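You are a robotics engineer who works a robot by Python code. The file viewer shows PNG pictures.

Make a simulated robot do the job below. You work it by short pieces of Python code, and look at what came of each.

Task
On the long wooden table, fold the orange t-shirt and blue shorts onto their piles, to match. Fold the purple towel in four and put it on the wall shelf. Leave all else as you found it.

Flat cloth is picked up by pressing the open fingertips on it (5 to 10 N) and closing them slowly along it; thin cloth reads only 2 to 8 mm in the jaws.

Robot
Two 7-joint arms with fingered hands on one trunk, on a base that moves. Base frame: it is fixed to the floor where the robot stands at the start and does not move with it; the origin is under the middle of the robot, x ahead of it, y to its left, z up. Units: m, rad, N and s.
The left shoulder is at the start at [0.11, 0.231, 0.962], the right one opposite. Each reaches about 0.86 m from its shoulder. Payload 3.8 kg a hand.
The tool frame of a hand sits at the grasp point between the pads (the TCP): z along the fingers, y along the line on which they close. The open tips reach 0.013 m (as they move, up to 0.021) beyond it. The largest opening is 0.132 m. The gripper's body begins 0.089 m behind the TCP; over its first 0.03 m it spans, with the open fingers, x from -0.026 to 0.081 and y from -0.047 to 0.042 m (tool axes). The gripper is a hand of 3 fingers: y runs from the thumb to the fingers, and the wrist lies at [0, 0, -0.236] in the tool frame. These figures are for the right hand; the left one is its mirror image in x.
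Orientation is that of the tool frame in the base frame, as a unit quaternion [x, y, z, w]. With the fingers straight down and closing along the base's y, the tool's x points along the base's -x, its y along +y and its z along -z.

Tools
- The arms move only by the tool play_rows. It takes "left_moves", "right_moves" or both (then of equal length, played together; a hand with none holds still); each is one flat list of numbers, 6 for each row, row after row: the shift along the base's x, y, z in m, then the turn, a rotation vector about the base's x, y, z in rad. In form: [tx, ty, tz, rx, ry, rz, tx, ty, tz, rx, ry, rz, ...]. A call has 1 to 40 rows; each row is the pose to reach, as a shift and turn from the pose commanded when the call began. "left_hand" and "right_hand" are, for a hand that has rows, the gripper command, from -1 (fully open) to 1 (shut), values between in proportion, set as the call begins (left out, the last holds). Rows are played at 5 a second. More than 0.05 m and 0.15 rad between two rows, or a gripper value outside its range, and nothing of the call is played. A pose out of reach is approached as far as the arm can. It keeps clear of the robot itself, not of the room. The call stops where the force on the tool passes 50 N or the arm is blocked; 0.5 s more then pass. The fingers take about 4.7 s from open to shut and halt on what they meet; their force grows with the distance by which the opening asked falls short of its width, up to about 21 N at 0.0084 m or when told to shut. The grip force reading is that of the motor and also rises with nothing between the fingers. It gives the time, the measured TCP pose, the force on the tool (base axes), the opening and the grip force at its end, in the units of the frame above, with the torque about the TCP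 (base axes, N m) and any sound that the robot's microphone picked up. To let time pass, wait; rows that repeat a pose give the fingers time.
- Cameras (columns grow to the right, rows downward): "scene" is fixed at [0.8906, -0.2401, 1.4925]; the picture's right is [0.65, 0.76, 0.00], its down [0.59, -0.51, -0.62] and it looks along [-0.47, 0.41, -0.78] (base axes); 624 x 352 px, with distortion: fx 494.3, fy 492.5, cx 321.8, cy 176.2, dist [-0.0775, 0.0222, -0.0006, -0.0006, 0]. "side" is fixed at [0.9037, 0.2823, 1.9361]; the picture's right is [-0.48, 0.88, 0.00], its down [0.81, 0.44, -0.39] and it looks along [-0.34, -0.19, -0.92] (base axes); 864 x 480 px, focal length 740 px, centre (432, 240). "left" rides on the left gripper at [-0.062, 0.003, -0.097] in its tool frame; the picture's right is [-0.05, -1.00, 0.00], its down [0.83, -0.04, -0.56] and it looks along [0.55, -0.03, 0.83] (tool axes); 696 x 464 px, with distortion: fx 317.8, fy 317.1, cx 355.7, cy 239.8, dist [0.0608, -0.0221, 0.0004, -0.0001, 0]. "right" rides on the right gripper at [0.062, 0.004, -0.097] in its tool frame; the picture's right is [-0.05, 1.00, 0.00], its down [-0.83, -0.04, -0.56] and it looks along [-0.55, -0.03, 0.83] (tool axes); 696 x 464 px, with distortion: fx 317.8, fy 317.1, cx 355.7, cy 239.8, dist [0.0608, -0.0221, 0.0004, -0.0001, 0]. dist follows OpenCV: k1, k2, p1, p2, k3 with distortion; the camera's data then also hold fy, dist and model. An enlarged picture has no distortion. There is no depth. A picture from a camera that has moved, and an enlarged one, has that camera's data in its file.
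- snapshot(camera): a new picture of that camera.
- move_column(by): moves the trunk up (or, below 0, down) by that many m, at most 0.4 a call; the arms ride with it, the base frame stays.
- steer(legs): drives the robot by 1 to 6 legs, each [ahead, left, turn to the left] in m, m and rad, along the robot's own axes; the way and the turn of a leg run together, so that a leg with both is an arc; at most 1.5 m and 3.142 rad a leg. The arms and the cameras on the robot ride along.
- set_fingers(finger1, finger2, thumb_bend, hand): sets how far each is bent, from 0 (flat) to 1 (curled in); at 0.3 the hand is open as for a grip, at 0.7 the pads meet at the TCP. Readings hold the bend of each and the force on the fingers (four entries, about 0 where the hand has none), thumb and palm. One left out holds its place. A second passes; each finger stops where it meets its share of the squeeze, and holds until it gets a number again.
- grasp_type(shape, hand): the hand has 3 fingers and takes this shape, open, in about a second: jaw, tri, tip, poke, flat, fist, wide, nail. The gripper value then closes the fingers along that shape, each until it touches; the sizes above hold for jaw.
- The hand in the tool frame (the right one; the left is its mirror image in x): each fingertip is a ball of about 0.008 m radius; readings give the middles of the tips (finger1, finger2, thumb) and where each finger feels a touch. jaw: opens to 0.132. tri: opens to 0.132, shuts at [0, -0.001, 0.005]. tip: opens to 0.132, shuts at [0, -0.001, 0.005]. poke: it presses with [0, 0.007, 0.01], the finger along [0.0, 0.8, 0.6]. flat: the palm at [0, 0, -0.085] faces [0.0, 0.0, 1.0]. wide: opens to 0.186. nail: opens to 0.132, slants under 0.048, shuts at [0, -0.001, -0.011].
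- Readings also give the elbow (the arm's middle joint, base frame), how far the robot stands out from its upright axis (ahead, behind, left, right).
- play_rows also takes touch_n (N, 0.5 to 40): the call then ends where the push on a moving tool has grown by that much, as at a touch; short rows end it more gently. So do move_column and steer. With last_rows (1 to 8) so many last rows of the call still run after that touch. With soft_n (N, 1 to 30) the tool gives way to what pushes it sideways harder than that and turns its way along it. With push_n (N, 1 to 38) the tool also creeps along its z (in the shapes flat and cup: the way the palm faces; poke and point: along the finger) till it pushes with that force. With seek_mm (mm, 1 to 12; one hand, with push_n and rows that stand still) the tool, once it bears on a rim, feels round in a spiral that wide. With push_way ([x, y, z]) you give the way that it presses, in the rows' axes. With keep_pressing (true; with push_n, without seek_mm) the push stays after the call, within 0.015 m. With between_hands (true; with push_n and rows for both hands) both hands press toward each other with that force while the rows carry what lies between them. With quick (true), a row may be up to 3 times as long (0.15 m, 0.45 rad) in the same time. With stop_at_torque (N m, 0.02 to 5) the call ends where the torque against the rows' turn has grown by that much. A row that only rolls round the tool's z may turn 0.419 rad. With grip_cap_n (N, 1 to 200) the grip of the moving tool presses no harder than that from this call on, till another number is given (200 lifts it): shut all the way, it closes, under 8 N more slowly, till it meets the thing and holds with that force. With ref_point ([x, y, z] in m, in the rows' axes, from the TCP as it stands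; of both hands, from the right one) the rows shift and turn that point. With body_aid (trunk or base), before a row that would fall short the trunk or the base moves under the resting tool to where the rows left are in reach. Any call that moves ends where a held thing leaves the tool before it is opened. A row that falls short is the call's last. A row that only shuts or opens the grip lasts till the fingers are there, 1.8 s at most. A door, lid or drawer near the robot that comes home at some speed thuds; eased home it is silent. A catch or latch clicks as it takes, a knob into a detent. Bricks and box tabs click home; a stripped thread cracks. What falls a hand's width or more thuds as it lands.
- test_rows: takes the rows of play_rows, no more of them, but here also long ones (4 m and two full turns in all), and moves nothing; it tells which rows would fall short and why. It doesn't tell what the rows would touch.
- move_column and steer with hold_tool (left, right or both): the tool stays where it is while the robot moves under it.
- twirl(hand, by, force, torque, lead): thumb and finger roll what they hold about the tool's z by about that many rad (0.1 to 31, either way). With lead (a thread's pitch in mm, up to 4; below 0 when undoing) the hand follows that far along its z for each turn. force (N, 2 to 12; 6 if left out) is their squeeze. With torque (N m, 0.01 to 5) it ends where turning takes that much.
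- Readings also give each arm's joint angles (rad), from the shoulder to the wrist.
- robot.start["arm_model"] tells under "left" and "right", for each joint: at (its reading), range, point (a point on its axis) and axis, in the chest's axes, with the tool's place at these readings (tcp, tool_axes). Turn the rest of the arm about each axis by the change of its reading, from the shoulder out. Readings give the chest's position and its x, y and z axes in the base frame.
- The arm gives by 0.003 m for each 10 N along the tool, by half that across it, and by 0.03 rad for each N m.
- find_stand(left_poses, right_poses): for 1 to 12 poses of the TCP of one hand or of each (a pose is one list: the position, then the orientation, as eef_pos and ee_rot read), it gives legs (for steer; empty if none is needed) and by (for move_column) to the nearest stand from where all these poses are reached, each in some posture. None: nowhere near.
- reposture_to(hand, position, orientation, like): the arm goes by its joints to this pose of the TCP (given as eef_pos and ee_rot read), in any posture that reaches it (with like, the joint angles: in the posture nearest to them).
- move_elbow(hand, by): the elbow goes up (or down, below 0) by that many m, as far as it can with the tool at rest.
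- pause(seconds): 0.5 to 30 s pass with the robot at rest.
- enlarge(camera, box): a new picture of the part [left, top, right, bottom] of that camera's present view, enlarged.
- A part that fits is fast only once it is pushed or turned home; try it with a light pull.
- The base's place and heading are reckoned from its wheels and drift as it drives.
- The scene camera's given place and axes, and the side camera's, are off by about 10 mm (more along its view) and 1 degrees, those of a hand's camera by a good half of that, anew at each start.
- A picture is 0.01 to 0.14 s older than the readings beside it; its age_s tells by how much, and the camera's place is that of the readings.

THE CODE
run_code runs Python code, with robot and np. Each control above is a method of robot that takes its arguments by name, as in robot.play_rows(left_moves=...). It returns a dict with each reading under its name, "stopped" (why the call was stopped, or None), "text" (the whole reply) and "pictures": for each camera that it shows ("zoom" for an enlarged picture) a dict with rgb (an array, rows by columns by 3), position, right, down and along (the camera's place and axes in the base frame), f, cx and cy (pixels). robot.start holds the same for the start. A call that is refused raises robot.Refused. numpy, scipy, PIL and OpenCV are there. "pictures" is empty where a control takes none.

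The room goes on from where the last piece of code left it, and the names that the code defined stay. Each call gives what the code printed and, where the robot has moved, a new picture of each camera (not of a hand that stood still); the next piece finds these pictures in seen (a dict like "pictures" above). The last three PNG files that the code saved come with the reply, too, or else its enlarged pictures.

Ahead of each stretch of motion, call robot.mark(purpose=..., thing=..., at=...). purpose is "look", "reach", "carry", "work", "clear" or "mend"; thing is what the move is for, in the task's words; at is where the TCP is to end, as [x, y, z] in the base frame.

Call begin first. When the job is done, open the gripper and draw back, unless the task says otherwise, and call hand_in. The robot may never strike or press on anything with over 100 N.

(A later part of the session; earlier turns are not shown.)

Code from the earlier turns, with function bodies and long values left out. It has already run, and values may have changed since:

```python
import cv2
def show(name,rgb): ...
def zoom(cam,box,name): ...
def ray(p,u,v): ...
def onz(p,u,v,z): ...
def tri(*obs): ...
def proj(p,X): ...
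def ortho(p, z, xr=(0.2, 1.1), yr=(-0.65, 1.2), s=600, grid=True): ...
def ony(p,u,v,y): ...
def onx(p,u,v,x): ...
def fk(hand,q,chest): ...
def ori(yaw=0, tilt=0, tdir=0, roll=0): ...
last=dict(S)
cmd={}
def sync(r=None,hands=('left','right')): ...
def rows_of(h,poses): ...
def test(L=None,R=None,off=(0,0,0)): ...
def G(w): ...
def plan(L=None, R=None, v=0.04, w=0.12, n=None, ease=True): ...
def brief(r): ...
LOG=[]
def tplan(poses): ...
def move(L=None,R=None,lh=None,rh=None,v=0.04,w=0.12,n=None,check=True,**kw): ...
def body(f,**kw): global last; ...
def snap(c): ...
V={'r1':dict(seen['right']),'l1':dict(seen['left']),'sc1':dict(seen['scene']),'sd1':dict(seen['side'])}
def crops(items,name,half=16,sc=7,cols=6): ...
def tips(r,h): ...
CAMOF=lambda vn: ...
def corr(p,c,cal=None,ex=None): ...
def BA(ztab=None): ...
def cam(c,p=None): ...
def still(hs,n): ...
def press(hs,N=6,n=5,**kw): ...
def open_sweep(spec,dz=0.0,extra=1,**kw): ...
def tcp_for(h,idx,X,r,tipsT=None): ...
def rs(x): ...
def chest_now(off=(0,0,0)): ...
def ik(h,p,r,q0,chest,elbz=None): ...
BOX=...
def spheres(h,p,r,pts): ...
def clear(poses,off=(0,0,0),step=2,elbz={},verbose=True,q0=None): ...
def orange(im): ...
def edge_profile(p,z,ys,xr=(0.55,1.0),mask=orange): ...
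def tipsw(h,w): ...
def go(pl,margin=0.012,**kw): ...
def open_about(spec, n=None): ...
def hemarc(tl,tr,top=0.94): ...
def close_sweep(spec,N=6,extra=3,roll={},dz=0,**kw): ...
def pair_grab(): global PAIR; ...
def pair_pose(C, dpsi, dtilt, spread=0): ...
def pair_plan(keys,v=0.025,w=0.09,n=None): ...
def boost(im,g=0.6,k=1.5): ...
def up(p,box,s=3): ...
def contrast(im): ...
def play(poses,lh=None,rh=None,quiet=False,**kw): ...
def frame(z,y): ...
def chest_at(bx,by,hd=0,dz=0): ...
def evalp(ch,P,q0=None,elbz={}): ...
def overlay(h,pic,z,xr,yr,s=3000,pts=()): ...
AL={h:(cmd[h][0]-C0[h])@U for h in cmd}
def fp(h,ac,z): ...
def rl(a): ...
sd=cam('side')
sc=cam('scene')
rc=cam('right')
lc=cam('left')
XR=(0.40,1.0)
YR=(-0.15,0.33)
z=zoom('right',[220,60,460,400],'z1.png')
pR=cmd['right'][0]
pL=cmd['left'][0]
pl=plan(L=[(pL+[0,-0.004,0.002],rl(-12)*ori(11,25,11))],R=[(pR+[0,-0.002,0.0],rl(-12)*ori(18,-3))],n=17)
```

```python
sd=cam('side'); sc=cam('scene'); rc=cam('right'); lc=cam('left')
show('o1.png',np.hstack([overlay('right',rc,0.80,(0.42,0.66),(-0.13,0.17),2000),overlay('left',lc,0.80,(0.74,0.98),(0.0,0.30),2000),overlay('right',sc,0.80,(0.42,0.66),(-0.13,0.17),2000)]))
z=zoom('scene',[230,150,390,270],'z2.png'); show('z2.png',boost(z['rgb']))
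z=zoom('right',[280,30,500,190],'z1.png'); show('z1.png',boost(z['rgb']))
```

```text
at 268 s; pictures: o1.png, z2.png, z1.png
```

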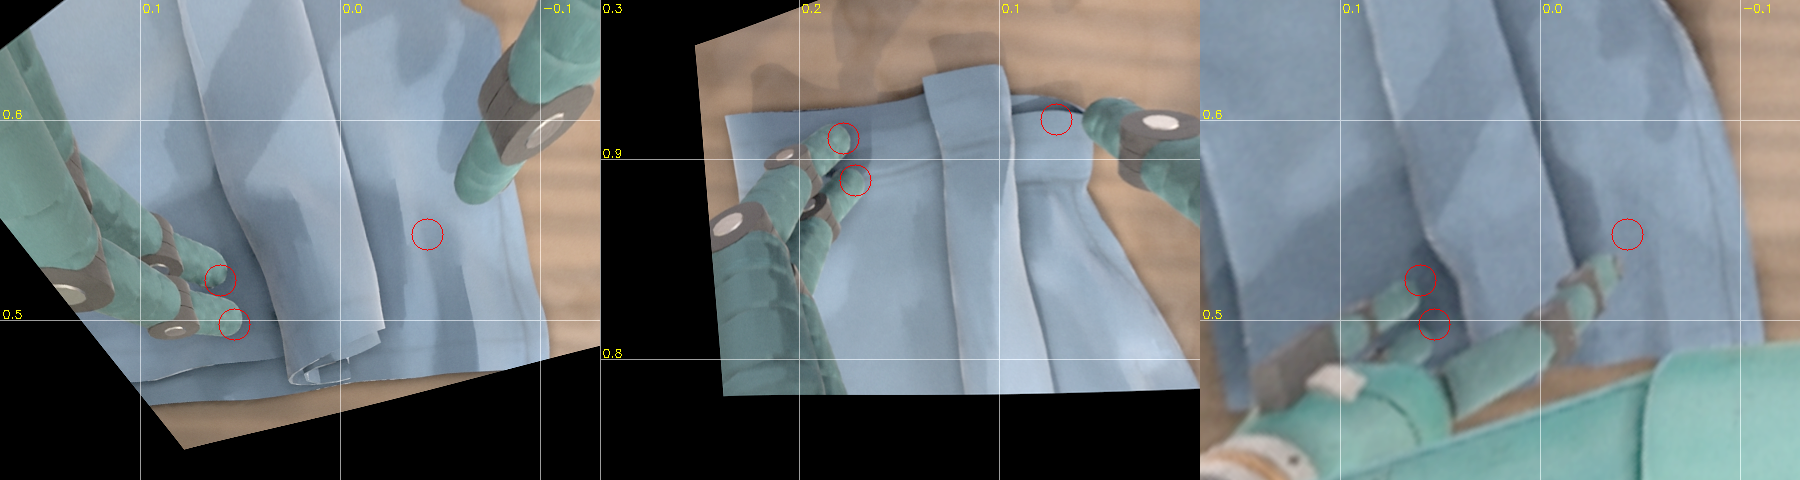

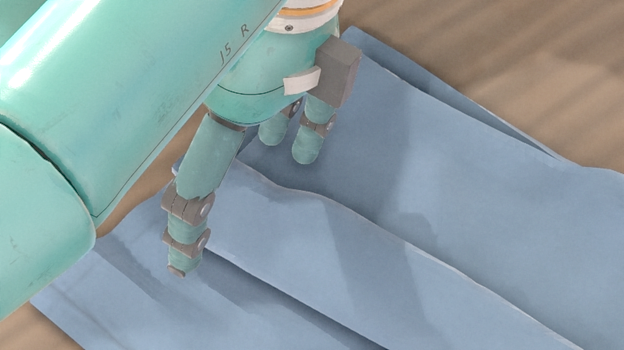

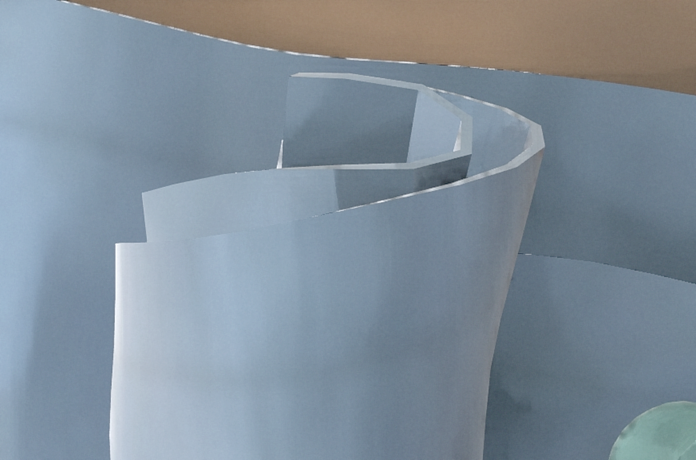

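```python
robot.mark(purpose='work',thing='blue shorts',at=[0.56,-0.11,0.83])
tl=tips(last,'left'); tr=tips(last,'right')
il=int(np.argmin(tl[:2,2])); 
dR=np.array([0.31,-0.95,0]); dL=np.array([0.15,-0.99,0])
rR=rl(-16)*ori(18,0); rL=rl(-17)*ori(11,30,11)
XR0=tr[:2].mean(0); XL0=tl[il]
def at(X,d,s,z): X=X+d*s; X[2]=z; return X
pl=plan(L=[tcp_for('left',il,at(XL0,dL,0.018,0.802),rL),tcp_for('left',il,at(XL0,dL,0.07,0.802),rL),tcp_for('left',il,at(XL0,dL,0.108,0.805),rL)],
        R=[tcp_for('right',[0,1],at(XR0,dR,0.012,0.807),rR),tcp_for('right',[0,1],at(XR0,dR,0.075,0.807),rR),tcp_for('right',[0,1],at(XR0,dR,0.125,0.809),rR)],v=0.009)
print(len(pl['left']),pl['left'][-1][0],pl['right'][-1][0])
r=go(pl)
print(tips(last,'left').round(3),tips(last,'right').round(3))
```

```text
19 [0.92290027 0.02009119 0.83005573] [ 0.56343926 -0.10972302  0.82859059]
{('left', 'towel'): (np.float64(0.052), 0, 'fore')}
t 272.6 stopped: None
  left pos [0.9227, 0.019, 0.8303] F [0.1, 0.2, -0.4] w 0.0893 ff 0.0 [0.0, 0.1, 0.0, 0.1, 0.0, 0.1] q [2.19, 0.436, -1.082, 0.962, -2.065, 1.339, -0.298] elb [0.6169, 0.2848, 0.971]
  right pos [0.5635, -0.1105, 0.8286] F [0.3, 0.4, -0.6] w 0.0904 ff 0.1 [0.0, 0.0, 0.0, 0.0, 0.0, 0.0] q [2.306, 1.304, -1.278, 2.353, 1.888, -1.833, -0.326] elb [0.5271, -0.343, 1.05]
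[[ 0.926  0.071  0.816]
 [ 0.906  0.064  0.805]
 [ 0.935 -0.033  0.843]] [[ 0.536 -0.068  0.809]
 [ 0.558 -0.06   0.808]
 [ 0.581 -0.161  0.839]]
at 273 s; pictures: scene, right, left, side
```

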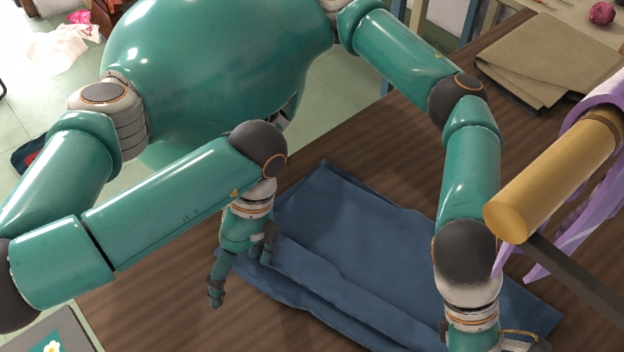

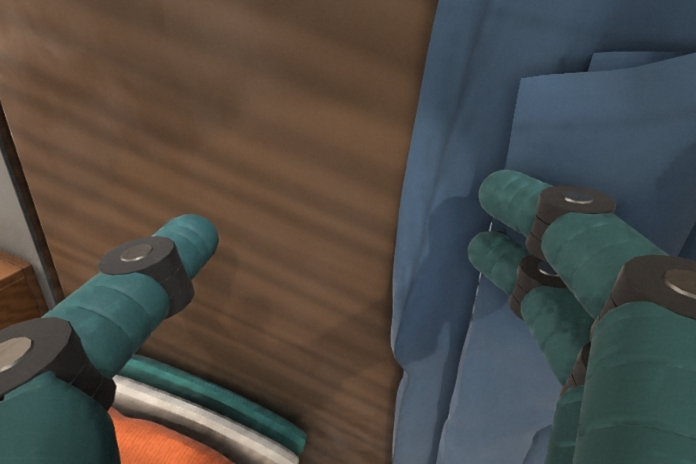

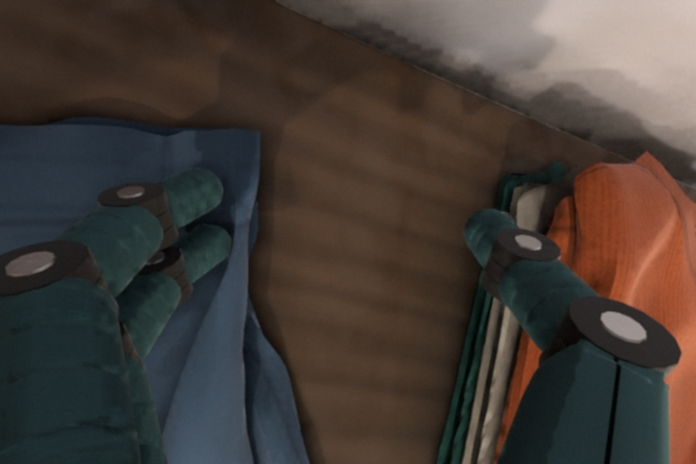

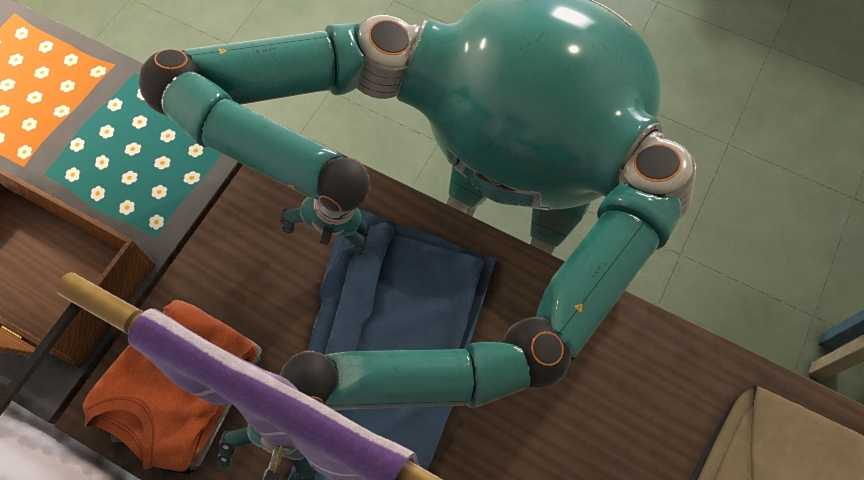

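```python
sd=cam('side'); sc=cam('scene'); rc=cam('right'); lc=cam('left')
XR=(0.40,1.0);YR=(-0.17,0.28)
show('o1.png',np.hstack([overlay('right' if p is not lc else 'left',p,0.797,XR,YR,1100) for p in (sd,sc,rc,lc)]))
z=zoom('scene',[200,170,480,352],'z2.png'); show('z2.png',boost(z['rgb']))
z=zoom('side',[290,190,520,380],'z1.png'); show('z1.png',boost(z['rgb']))
```

```text
at 273 s; pictures: o1.png, z2.png, z1.png
```

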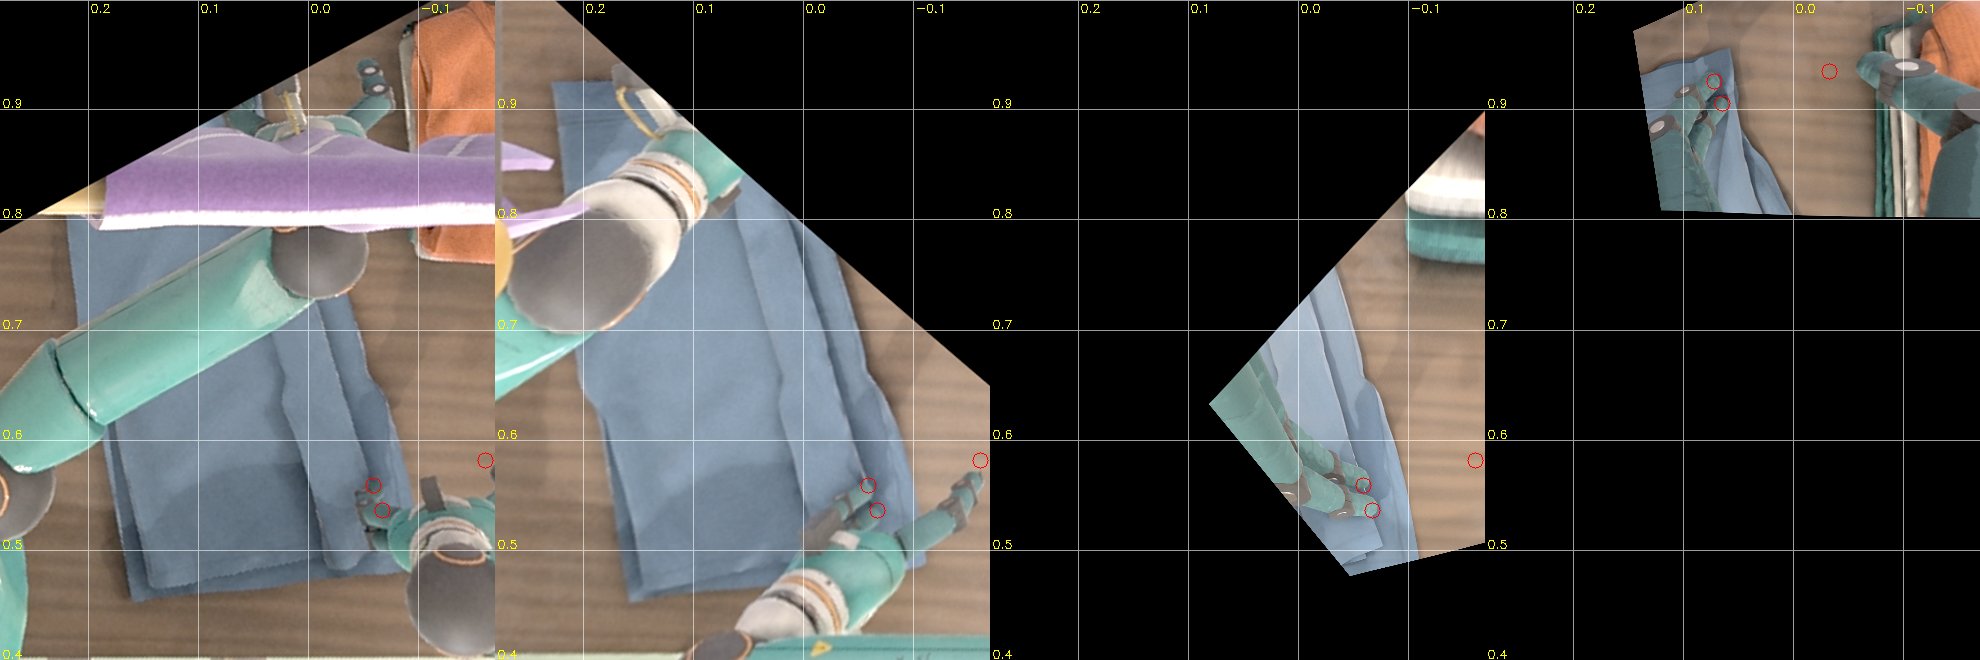

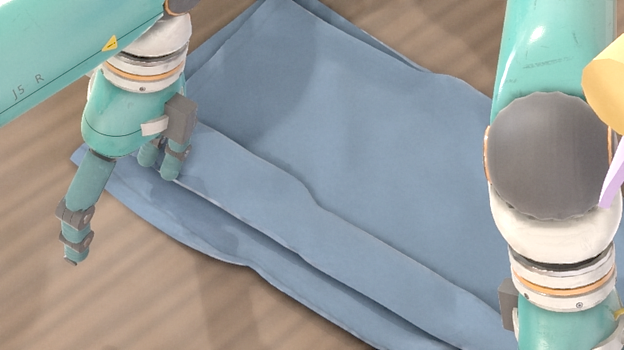

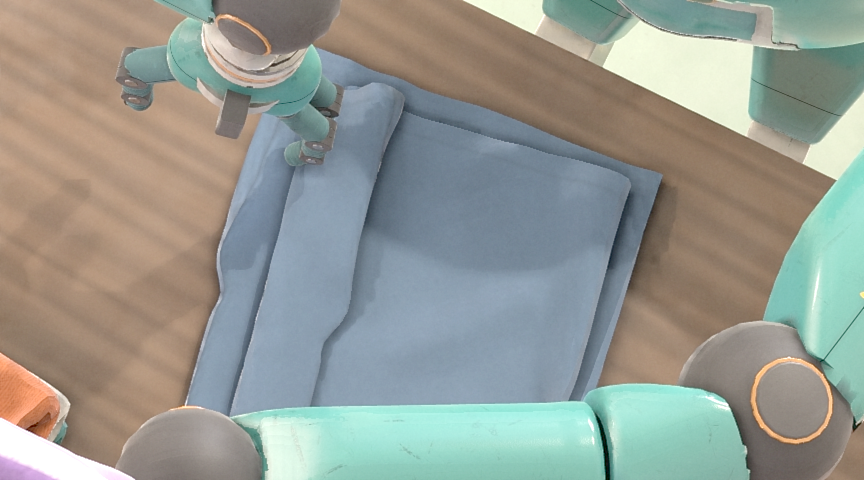

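```python
robot.mark(purpose='work',thing='blue shorts',at=[0.61,-0.135,0.83])
X0=tips(last,'right')[:2].mean(0); S0=np.array([0.562,0.034,0.806])
W=[X0+[0,0.008,0.018],np.array([0.555,0.0,0.834]),S0+[-0.001,0.004,0.012],S0]
pl1=plan(R=[tcp_for('right',[0,1],X,rR) for X in W],v=0.018)
old=cmd['right']; cmd['right']=pl1['right'][-1]
pl2=plan(R=[tcp_for('right',[0,1],at(S0,dR,0.08,0.806),rR),tcp_for('right',[0,1],at(S0,dR,0.128,0.808),rR)],v=0.009); cmd['right']=old
r=go({'right':pl1['right']+pl2['right']})
print(tips(last,'right').round(3))
```

```text
{}
t 278.6 stopped: None
  left pos [0.9228, 0.0193, 0.83] F [0.1, -0.1, -0.2] w 0.09 ff 0.0 [0.0, 0.0, 0.0, 0.0, 0.0, 0.0] q [2.194, 0.438, -1.082, 0.963, -2.065, 1.34, -0.297] elb [0.618, 0.286, 0.9711]
  right pos [0.6182, -0.1353, 0.8279] F [0.6, 0.2, -0.3] w 0.0904 ff 0.1 [0.0, 0.0, 0.1, 0.0, 0.1, 0.0] q [2.388, 1.361, -1.45, 2.187, 1.806, -1.78, -0.567] elb [0.513, -0.353, 1.061]
[[ 0.59  -0.093  0.808]
 [ 0.613 -0.084  0.808]
 [ 0.636 -0.186  0.838]]
at 279 s; pictures: scene, right, side
```

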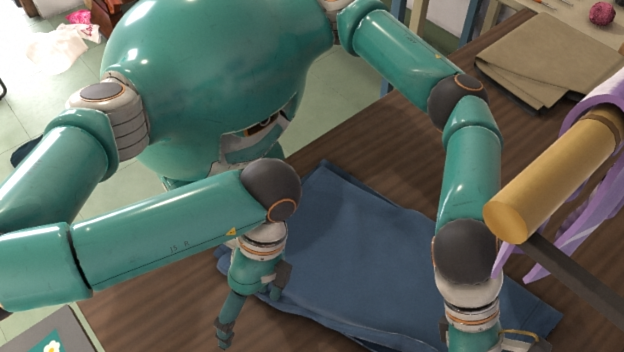

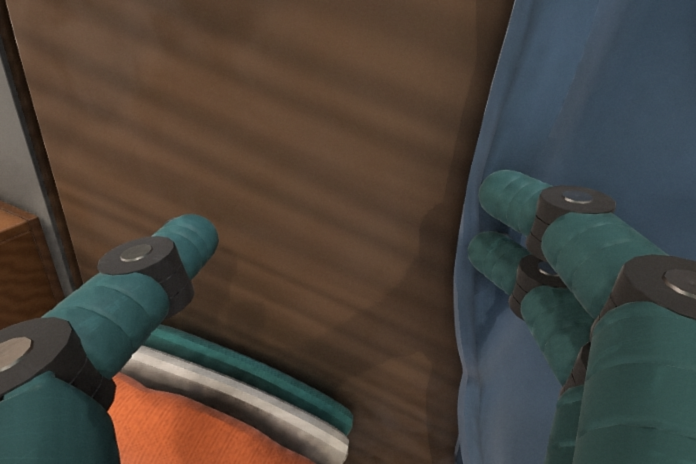

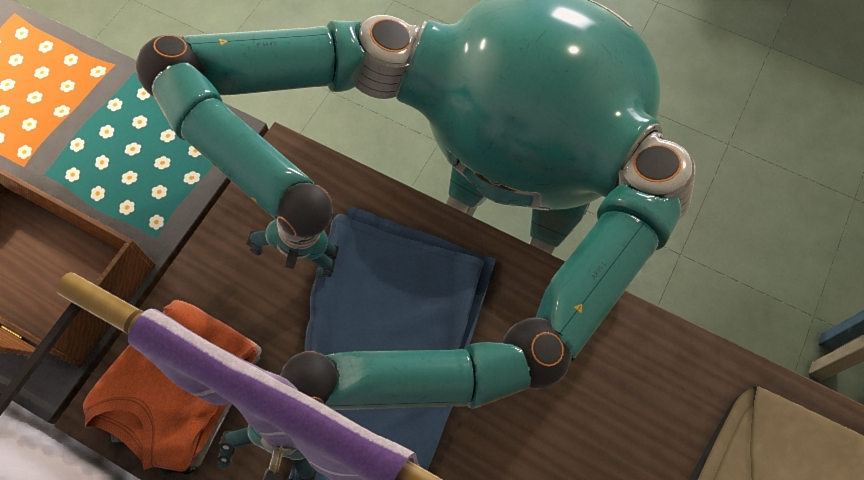

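```python
sd=cam('side'); sc=cam('scene'); rc=cam('right'); lc=cam('left',snap('left'))
XR=(0.40,1.0);YR=(-0.17,0.28)
show('o1.png',np.hstack([overlay('right' if p is not lc else 'left',p,0.797,XR,YR,1100) for p in (sd,sc,rc,lc)]))
zs=zoom('scene',[450,0,624,130],'z2.png'); show('z2.png',boost(zs['rgb']))
zsc=corr(zs,'scene')
show('o2.png',np.hstack([ortho(zsc,0.81,(0.38,0.78),(0.5,0.95),1500),ortho(sd,0.81,(0.38,0.78),(0.5,0.95),1500),ortho(corr(V['lk'],'left') if 'raw' not in V['lk'] else V['lk'],0.81,(0.38,0.78),(0.5,0.95),1500)]))
```

```text
at 279 s; pictures: o1.png, z2.png
```

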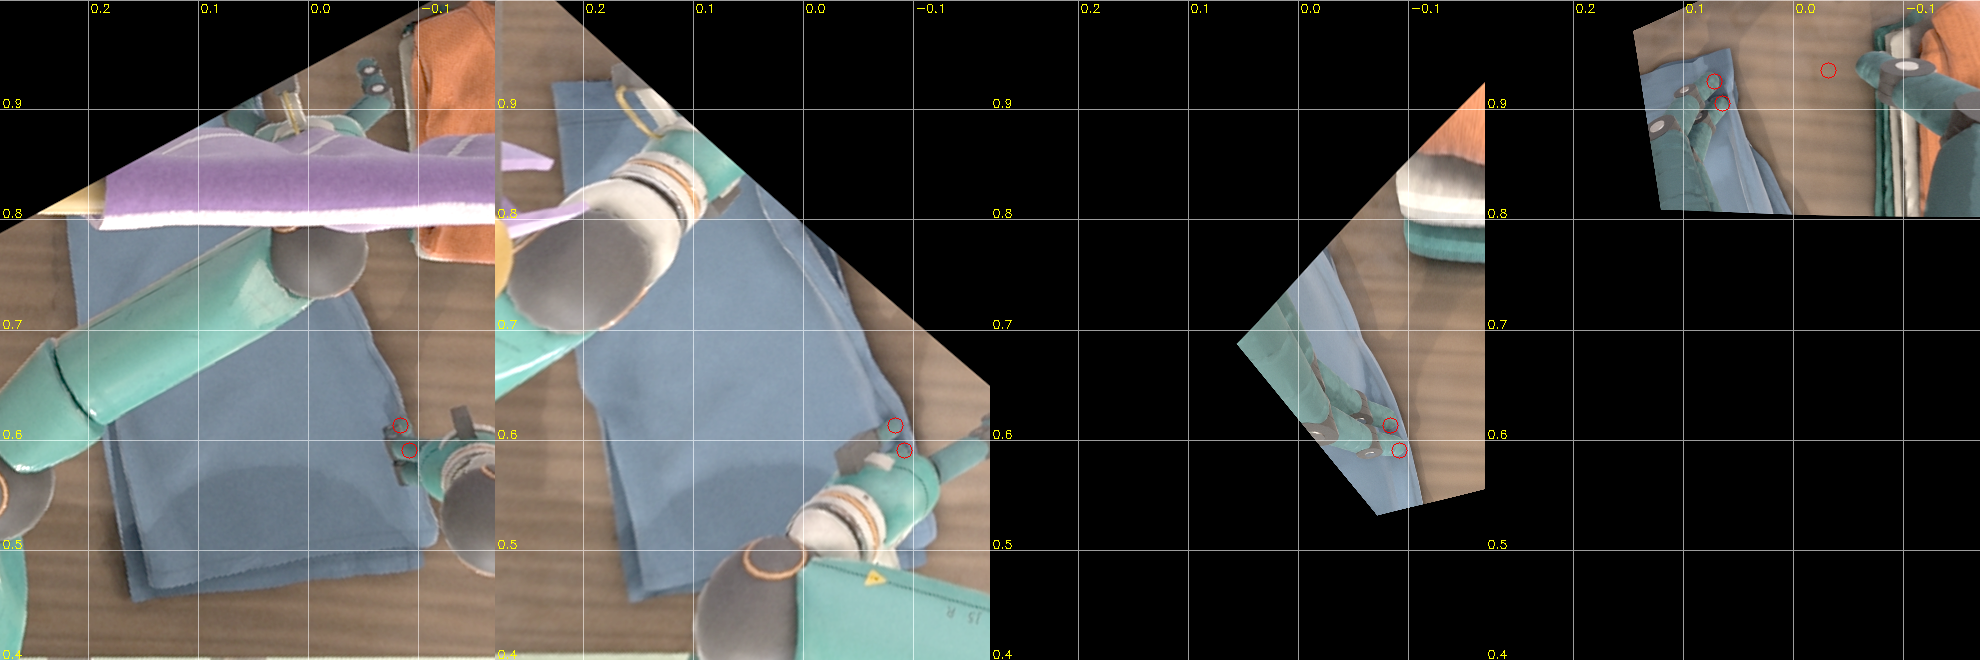

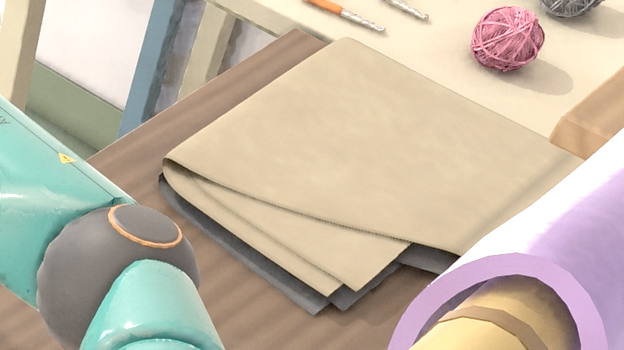

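```python
lp=[r for r in LOG if 227<r['t']<229 and r.get('pictures')]
print([(r['t'],list(r['pictures'])) for r in LOG[-22:]])
ims=[ortho(zsc,0.81,(0.38,0.78),(0.5,0.95),1300),ortho(sd,0.81,(0.38,0.78),(0.5,0.95),1300),ortho(V['lk'],0.81,(0.38,0.78),(0.5,0.95),1300)]
show('pile.png',np.hstack(ims))
```

```text
[(206.5, []), (210.2, []), (211.4, []), (215.0, []), (225.1, []), (227.8, []), (233.4, []), (237.2, []), (239.7, []), (241.5, []), (242.9, []), (246.2, []), (250.6, []), (251.6, []), (252.8, []), (255.6, []), (258.9, []), (261.1, []), (264.6, []), (268.4, []), (272.6, []), (278.6, [])]
at 279 s; pictures: pile.png
```

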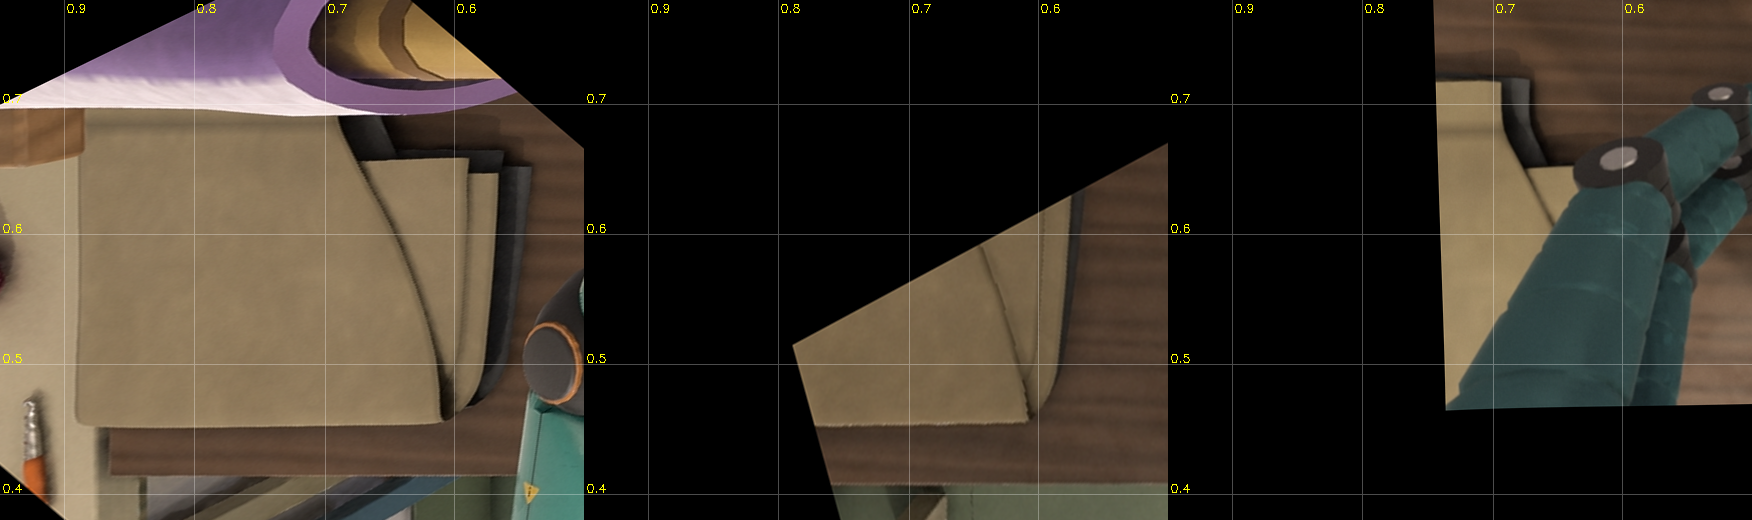

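```python
for k in ('sc0','sc1','sc2'): print(k,V[k]['rgb'].shape, 'dist' in V[k])
a=V['sc0']['rgb'][0:160,300:624]; b=V['sd0']['rgb'][220:480,620:864]
show('a.png',np.vstack([cv2.resize(a,None,fx=3.5,fy=3.5,interpolation=cv2.INTER_CUBIC)]))
show('b.png',cv2.resize(b,None,fx=3,fy=3,interpolation=cv2.INTER_CUBIC))
show('c.png',np.hstack([V['l0']['rgb'],V['lshelf']['rgb']]))
```

```text
sc0 (352, 624, 3) True
sc1 (352, 624, 3) True
sc2 (352, 624, 3) True
at 279 s; pictures: a.png, b.png, c.png
```

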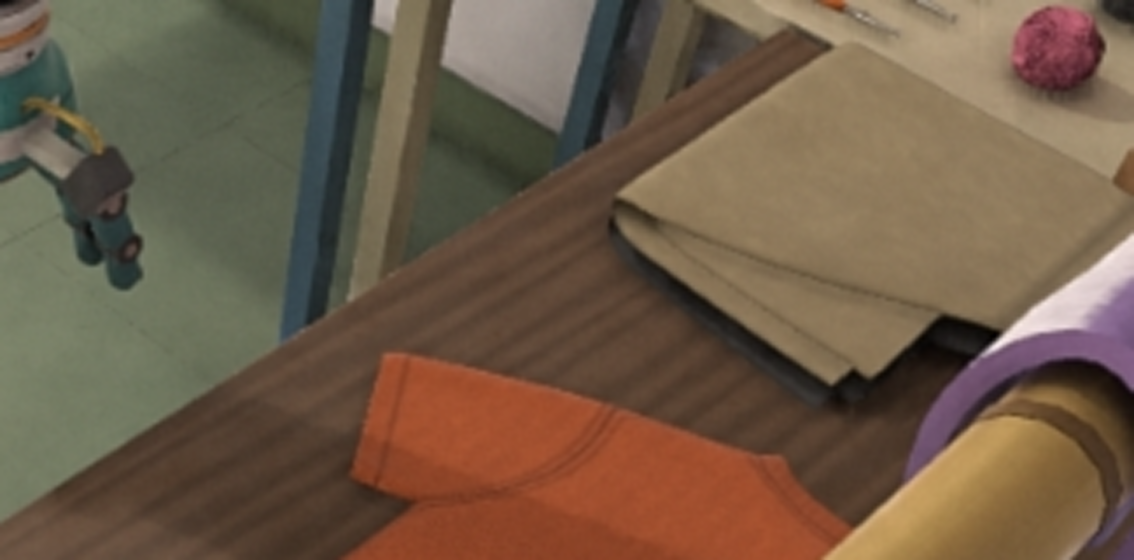

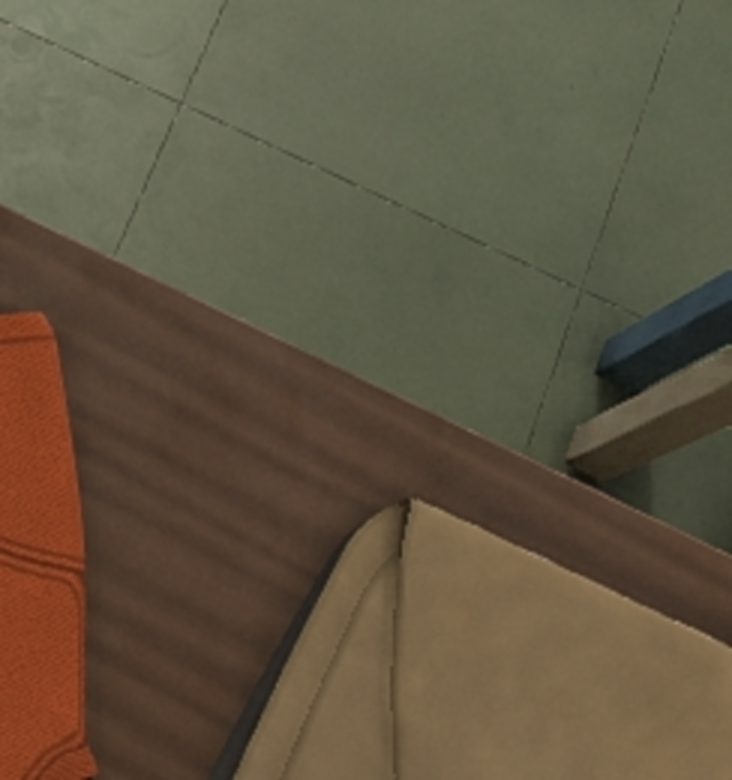

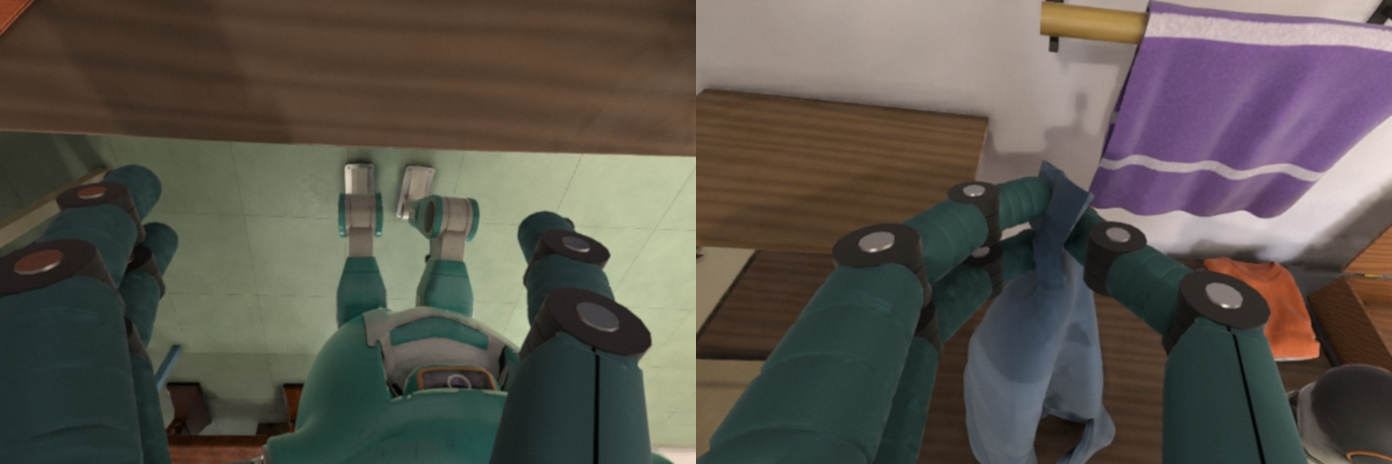

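```python
for nm,(u,v) in dict(cream=(809,375),cream2=(819,381),blue=(819,345),blue2=(826,352)).items(): print(nm,onz(sd,u,v,0).round(3))
s0=sc
for nm,(u,v) in dict(creamtop=(410,0),creamtop2=(428,0),bluetop=(392,0),blue_b=(470,0),wallbase=(427,20),cream_b=(492,3),cream_edge=(500,3),cream_edge2=(525,9)).items(): print(nm,[onz(s0,u,v,z).round(2) for z in (0,0.1,0.4,0.6,0.78)])
for k in V:
    p=V[k]
    if isinstance(p,dict) and 'position' in p: 
        uv=proj(p,[[0.15,0.95,0.78]])[0]; print(k,np.round(p['position'],2),uv.round())
```

```text
cream [0.043 0.951 0.   ]
cream2 [0.047 0.979 0.   ]
blue [-0.049  0.951  0.   ]
blue2 [-0.039  0.973  0.   ]
creamtop [array([-0.6 ,  1.73,  0.  ]), array([-0.5,  1.6,  0.1]), array([-0.2,  1.2,  0.4]), array([-0.  ,  0.94,  0.6 ]), array([0.18, 0.7 , 0.78])]
creamtop2 [array([-0.54,  1.81,  0.  ]), array([-0.44,  1.67,  0.1 ]), array([-0.16,  1.26,  0.4 ]), array([0.03, 0.99, 0.6 ]), array([0.21, 0.74, 0.78])]
bluetop [array([-0.67,  1.65,  0.  ]), array([-0.56,  1.53,  0.1 ]), array([-0.25,  1.15,  0.4 ]), array([-0.04,  0.89,  0.6 ]), array([0.15, 0.67, 0.78])]
blue_b [array([-0.39,  1.99,  0.  ]), array([-0.31,  1.85,  0.1 ]), array([-0.05,  1.4 ,  0.4 ]), array([0.12, 1.1 , 0.6 ]), array([0.28, 0.83, 0.78])]
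wallbase [array([-0.42,  1.66,  0.  ]), array([-0.33,  1.53,  0.1 ]), array([-0.07,  1.15,  0.4 ]), array([0.11, 0.9 , 0.6 ]), array([0.27, 0.67, 0.78])]
cream_b [array([-0.3 ,  2.07,  0.  ]), array([-0.22,  1.91,  0.1 ]), array([0.02, 1.45, 0.4 ]), array([0.18, 1.14, 0.6 ]), array([0.32, 0.86, 0.78])]
cream_edge [array([-0.27,  2.1 ,  0.  ]), array([-0.19,  1.95,  0.1 ]), array([0.04, 1.48, 0.4 ]), array([0.2 , 1.16, 0.6 ]), array([0.34, 0.88, 0.78])]
cream_edge2 [array([-0.14,  2.17,  0.  ]), array([-0.07,  2.  ,  0.1 ]), array([0.13, 1.52, 0.4 ]), array([0.27, 1.2 , 0.6 ]), array([0.4 , 0.91, 0.78])]
r1 [ 0.42 -0.12  1.12] [ 3.18156000e+05 -1.48764871e+11]
l1 [0.44 0.09 1.02] [209. 524.]
sc1 [ 0.89 -0.24  1.49] [467. -35.]
sd1 [0.9  0.28 1.94] [1016.  323.]
r2 [0.54 0.1  1.12] [318156. -10685.]
l2 [0.56 0.31 1.02] [320. 504.]
sc2 [ 0.89 -0.24  1.49] [467. -35.]
sd2 [0.9  0.28 1.94] [1016.  323.]
sc0 [ 0.89 -0.24  1.49] [467. -35.]
sd0 [0.9  0.28 1.94] [1016.  323.]
r0 [ 0.28 -0.14  1.13] [318156.  14556.]
l0 [0.48 0.14 1.05] [3.18156e+05 3.03000e+02]
zc [ 0.89 -0.24  1.49] [  -0. -147.]
za [0.54 0.1  1.12] [780192.   1929.]
zf [0.9  0.28 1.94] [5036.  501.]
r3 [0.57 0.15 0.93] [3.18156e+05 2.70000e+02]
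l3 [0.53 0.34 0.93] [322. 569.]
rz [0.57 0.15 0.93] [914864.   2427.]
lz [0.53 0.34 0.93] [ 300. 1143.]
r4 [0.5  0.45 0.93] [ 3.18156000e+05 -1.43601656e+09]
l4 [0.75 0.45 0.93] [ 60. 465.]
r5 [ 0.72 -0.26  1.03] [217. 575.]
l5 [ 0.71 -0.01  1.03] [318156.   4898.]
sd5 [0.9  0.28 1.94] [1016.  323.]
lk [0.68 0.47 1.09] [318156.    571.]
lshelf [0.56 0.31 1.42] [318156.  -3106.]
flat_sd [0.9  0.28 1.95] [1012.  324.]
flat_sc [ 0.9  -0.24  1.5 ] [460. -33.]
at 279 s; pictures: none, as the robot has not moved
```

```python
BOX['shirtpile']=([0.76,-0.29,0.78],[1.0,-0.085,0.85])
YW=95.8
pl=plan(L=[((0.90,0.04,0.858),rl(-8)*ori(20,35,8)),((0.76,0.14,0.868),ori(62,22)),((0.662,0.170,0.835),ori(YW,0))],
        R=[((0.62,-0.13,0.85),rl(-10)*ori(28,0)),((0.645,-0.085,0.86),ori(62,0)),((0.681,-0.025,0.835),ori(YW,0))],v=0.035)
print(len(pl['left']),tplan(pl)); b=clear(pl,step=1)
```

```text
17 every row is in reach
left q end [ 1.99  0.87 -0.84  1.87 -1.49  1.98  1.56] elbow [0.602 0.437 0.951]
right q end [ 2.29  1.12 -1.3   1.86  1.84 -1.66 -1.98] elbow [ 0.564 -0.298  1.038]
{('left', 'towel'): (np.float64(0.056), 2, 'fore')}
at 279 s; pictures: scene, side
```

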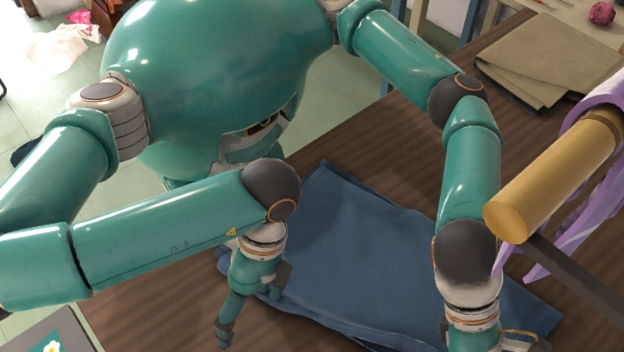

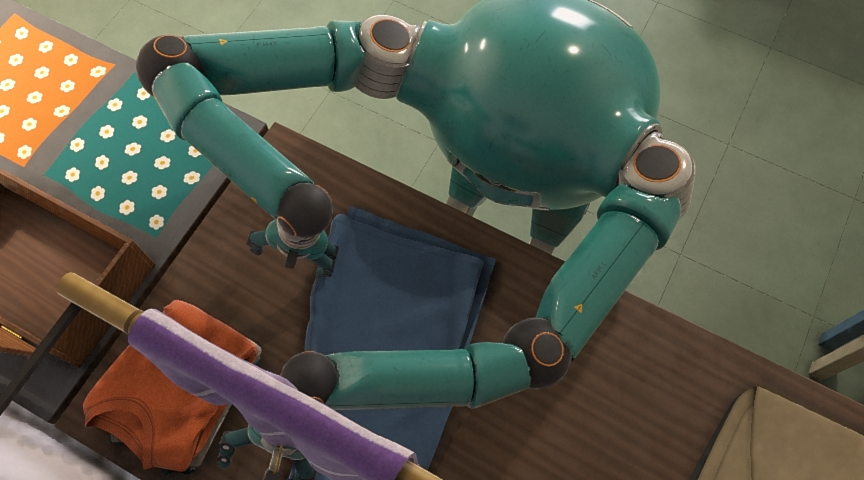

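```python
robot.mark(purpose='reach',thing='blue shorts',at=[0.681,-0.025,0.803])
r=go(pl,lh=G(0.07),rh=G(0.07))
```

```text
{('left', 'towel'): (np.float64(0.056), 2, 'fore')}
t 282.4 stopped: None
  left pos [0.6622, 0.1688, 0.8355] F [0.4, 0.0, -0.4] w 0.0698 ff 0.0 [0.0, 0.1, 0.1, 0.0, 0.1, 0.0] q [2.201, 0.986, -1.134, 1.878, -1.358, 1.752, 1.522] elb [0.5909, 0.4531, 1.012]
  right pos [0.6813, -0.0257, 0.8345] F [0.2, 0.3, -0.5] w 0.0702 ff 0.0 [0.1, 0.0, 0.0, 0.1, 0.1, 0.0] q [2.304, 1.127, -1.321, 1.859, 1.848, -1.644, -1.988] elb [0.563, -0.2981, 1.042]
at 282 s; pictures: scene, right, left, side
```

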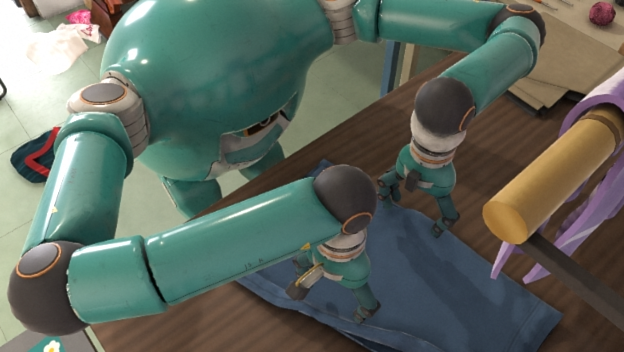

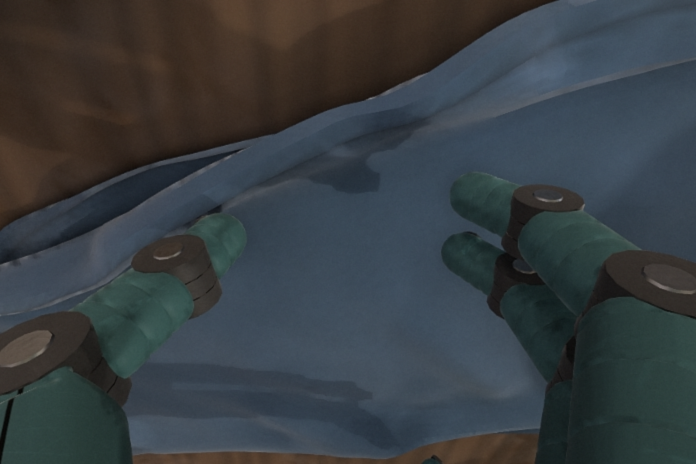

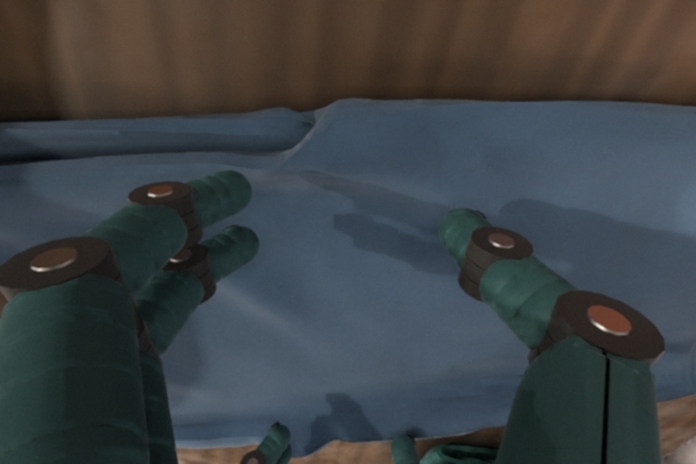

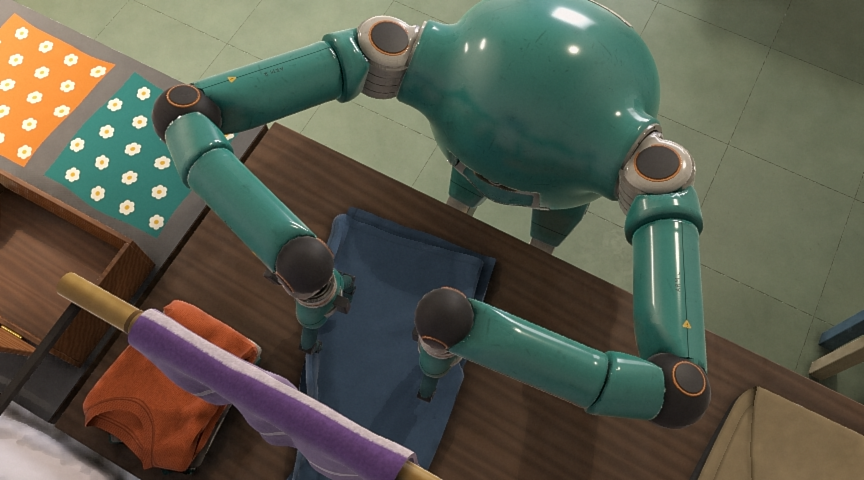

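```python
sd=cam('side'); sc=cam('scene'); rc=cam('right'); lc=cam('left')
show('o1.png',np.hstack([overlay('left',lc,0.795,(0.52,0.82),(0.0,0.28),2400),overlay('right',rc,0.797,(0.52,0.82),(-0.13,0.15),2400)]))
XR=(0.40,1.0);YR=(-0.17,0.28)
show('o3.png',np.hstack([overlay('right',p,0.797,XR,YR,1100) for p in (sd,sc)]))
print(tips(last,'left').round(3),tips(last,'right').round(3))
```

```text
[[0.618 0.176 0.831]
 [0.621 0.152 0.83 ]
 [0.707 0.173 0.832]] [[ 0.64  -0.042  0.828]
 [ 0.638 -0.018  0.83 ]
 [ 0.725 -0.021  0.831]]
at 282 s; pictures: o1.png, o3.png
```

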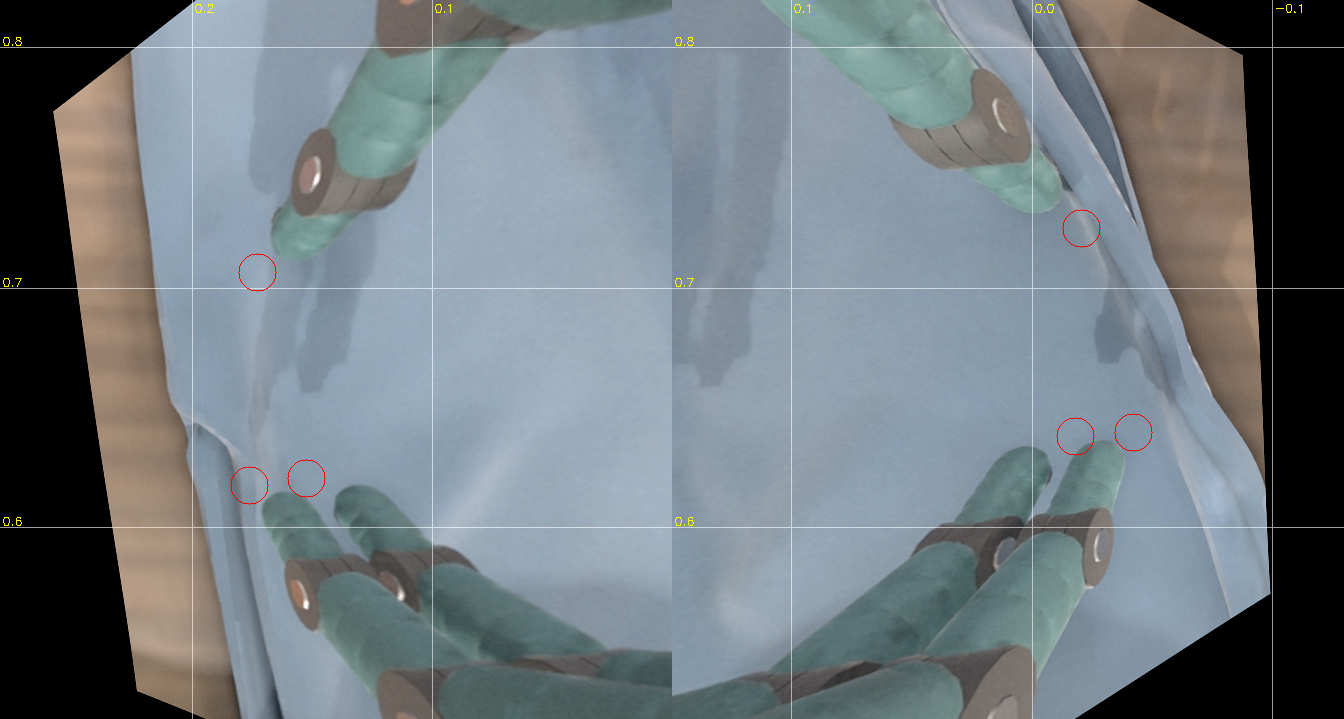

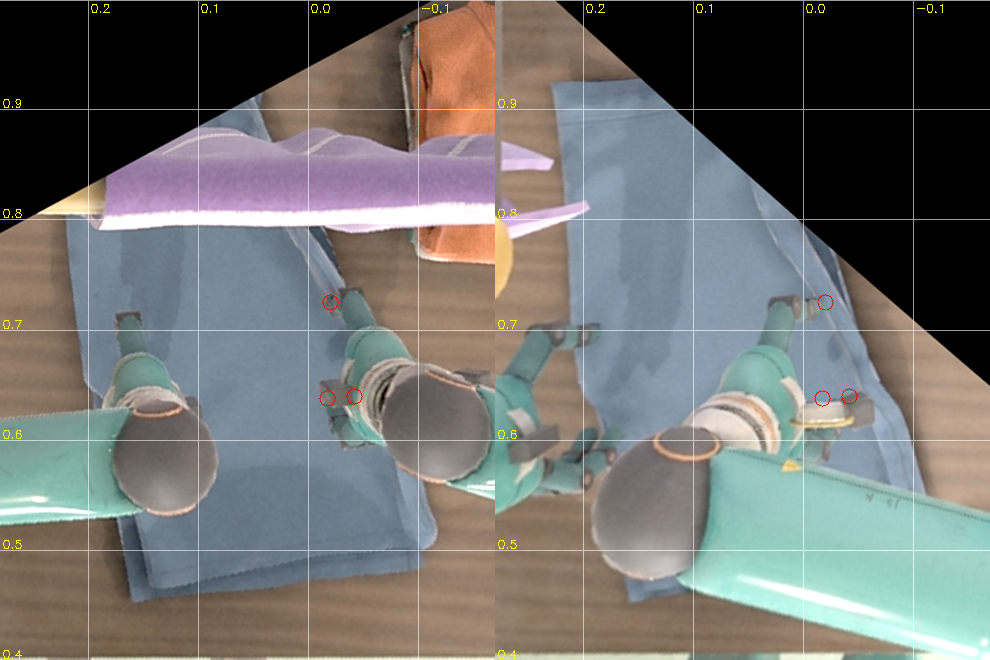

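```python
pl=plan(L=[((0.662,0.166,0.804),ori(YW,0,roll=-1.2))],R=[((0.681,-0.022,0.808),ori(YW,0,roll=-1.4))],v=0.014)
r=go(pl,quiet=True)
r=press(['left','right'],7.5,5)
print(tips(last,'left').round(4),tips(last,'right').round(4))
robot.mark(purpose='work',thing='blue shorts',at=[0.681,-0.022,0.803])
r=close_sweep({'left':(0.07,0),'right':(0.07,0)},N=7.5,extra=4,grip_cap_n=20)
print(tips(last,'left').round(4),tips(last,'right').round(4))
```

```text
{('right', 'shirtpile'): (np.float64(0.057), 2, 'hand')}
t 284.8 stopped: None
  left pos [0.6616, 0.1644, 0.7965] F [0.0, 0.5, 7.6] w 0.0698 ff 0.1 [0.0, 0.0, 0.0, 0.0, 0.0, 0.1] q [2.133, 0.967, -1.168, 1.892, -1.415, 1.7, 1.532] elb [0.5948, 0.4521, 0.991]
  right pos [0.6814, -0.0227, 0.8008] F [1.2, -1.0, 8.0] w 0.0702 ff 0.1 [0.1, 0.0, 0.0, 0.0, 0.0, 0.1] q [2.239, 1.11, -1.337, 1.873, 1.798, -1.597, -1.976] elb [0.5679, -0.2971, 1.0241]
[[0.6171 0.1715 0.7926]
 [0.62   0.1476 0.7923]
 [0.7058 0.1685 0.7917]] [[ 0.6401 -0.0394  0.7965]
 [ 0.6374 -0.0153  0.7966]
 [ 0.7249 -0.0178  0.7965]]
t 292.2 stopped: None
  left pos [0.6624, 0.1646, 0.7961] F [1.0, 0.6, 7.3] w 0.0137 ff 20.1 [0.0, 0.1, 0.1, 0.0, 0.0, 0.0] q [2.129, 0.969, -1.164, 1.894, -1.421, 1.696, 1.531] elb [0.594, 0.4528, 0.99]
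  right pos [0.6806, -0.022, 0.8009] F [-1.3, 0.0, 7.9] w 0.0079 ff 20.1 [0.0, 0.0, 0.0, 0.0, 0.0, 0.0] q [2.238, 1.108, -1.333, 1.873, 1.799, -1.599, -1.977] elb [0.5679, -0.2971, 1.0241]
[[0.6655 0.1774 0.7943]
 [0.6691 0.1539 0.7939]
 [0.6905 0.1675 0.7927]] [[ 0.6787 -0.0341  0.7954]
 [ 0.6785 -0.0109  0.7956]
 [ 0.7009 -0.0195  0.7969]]
at 292 s; pictures: scene, right, left, side
```

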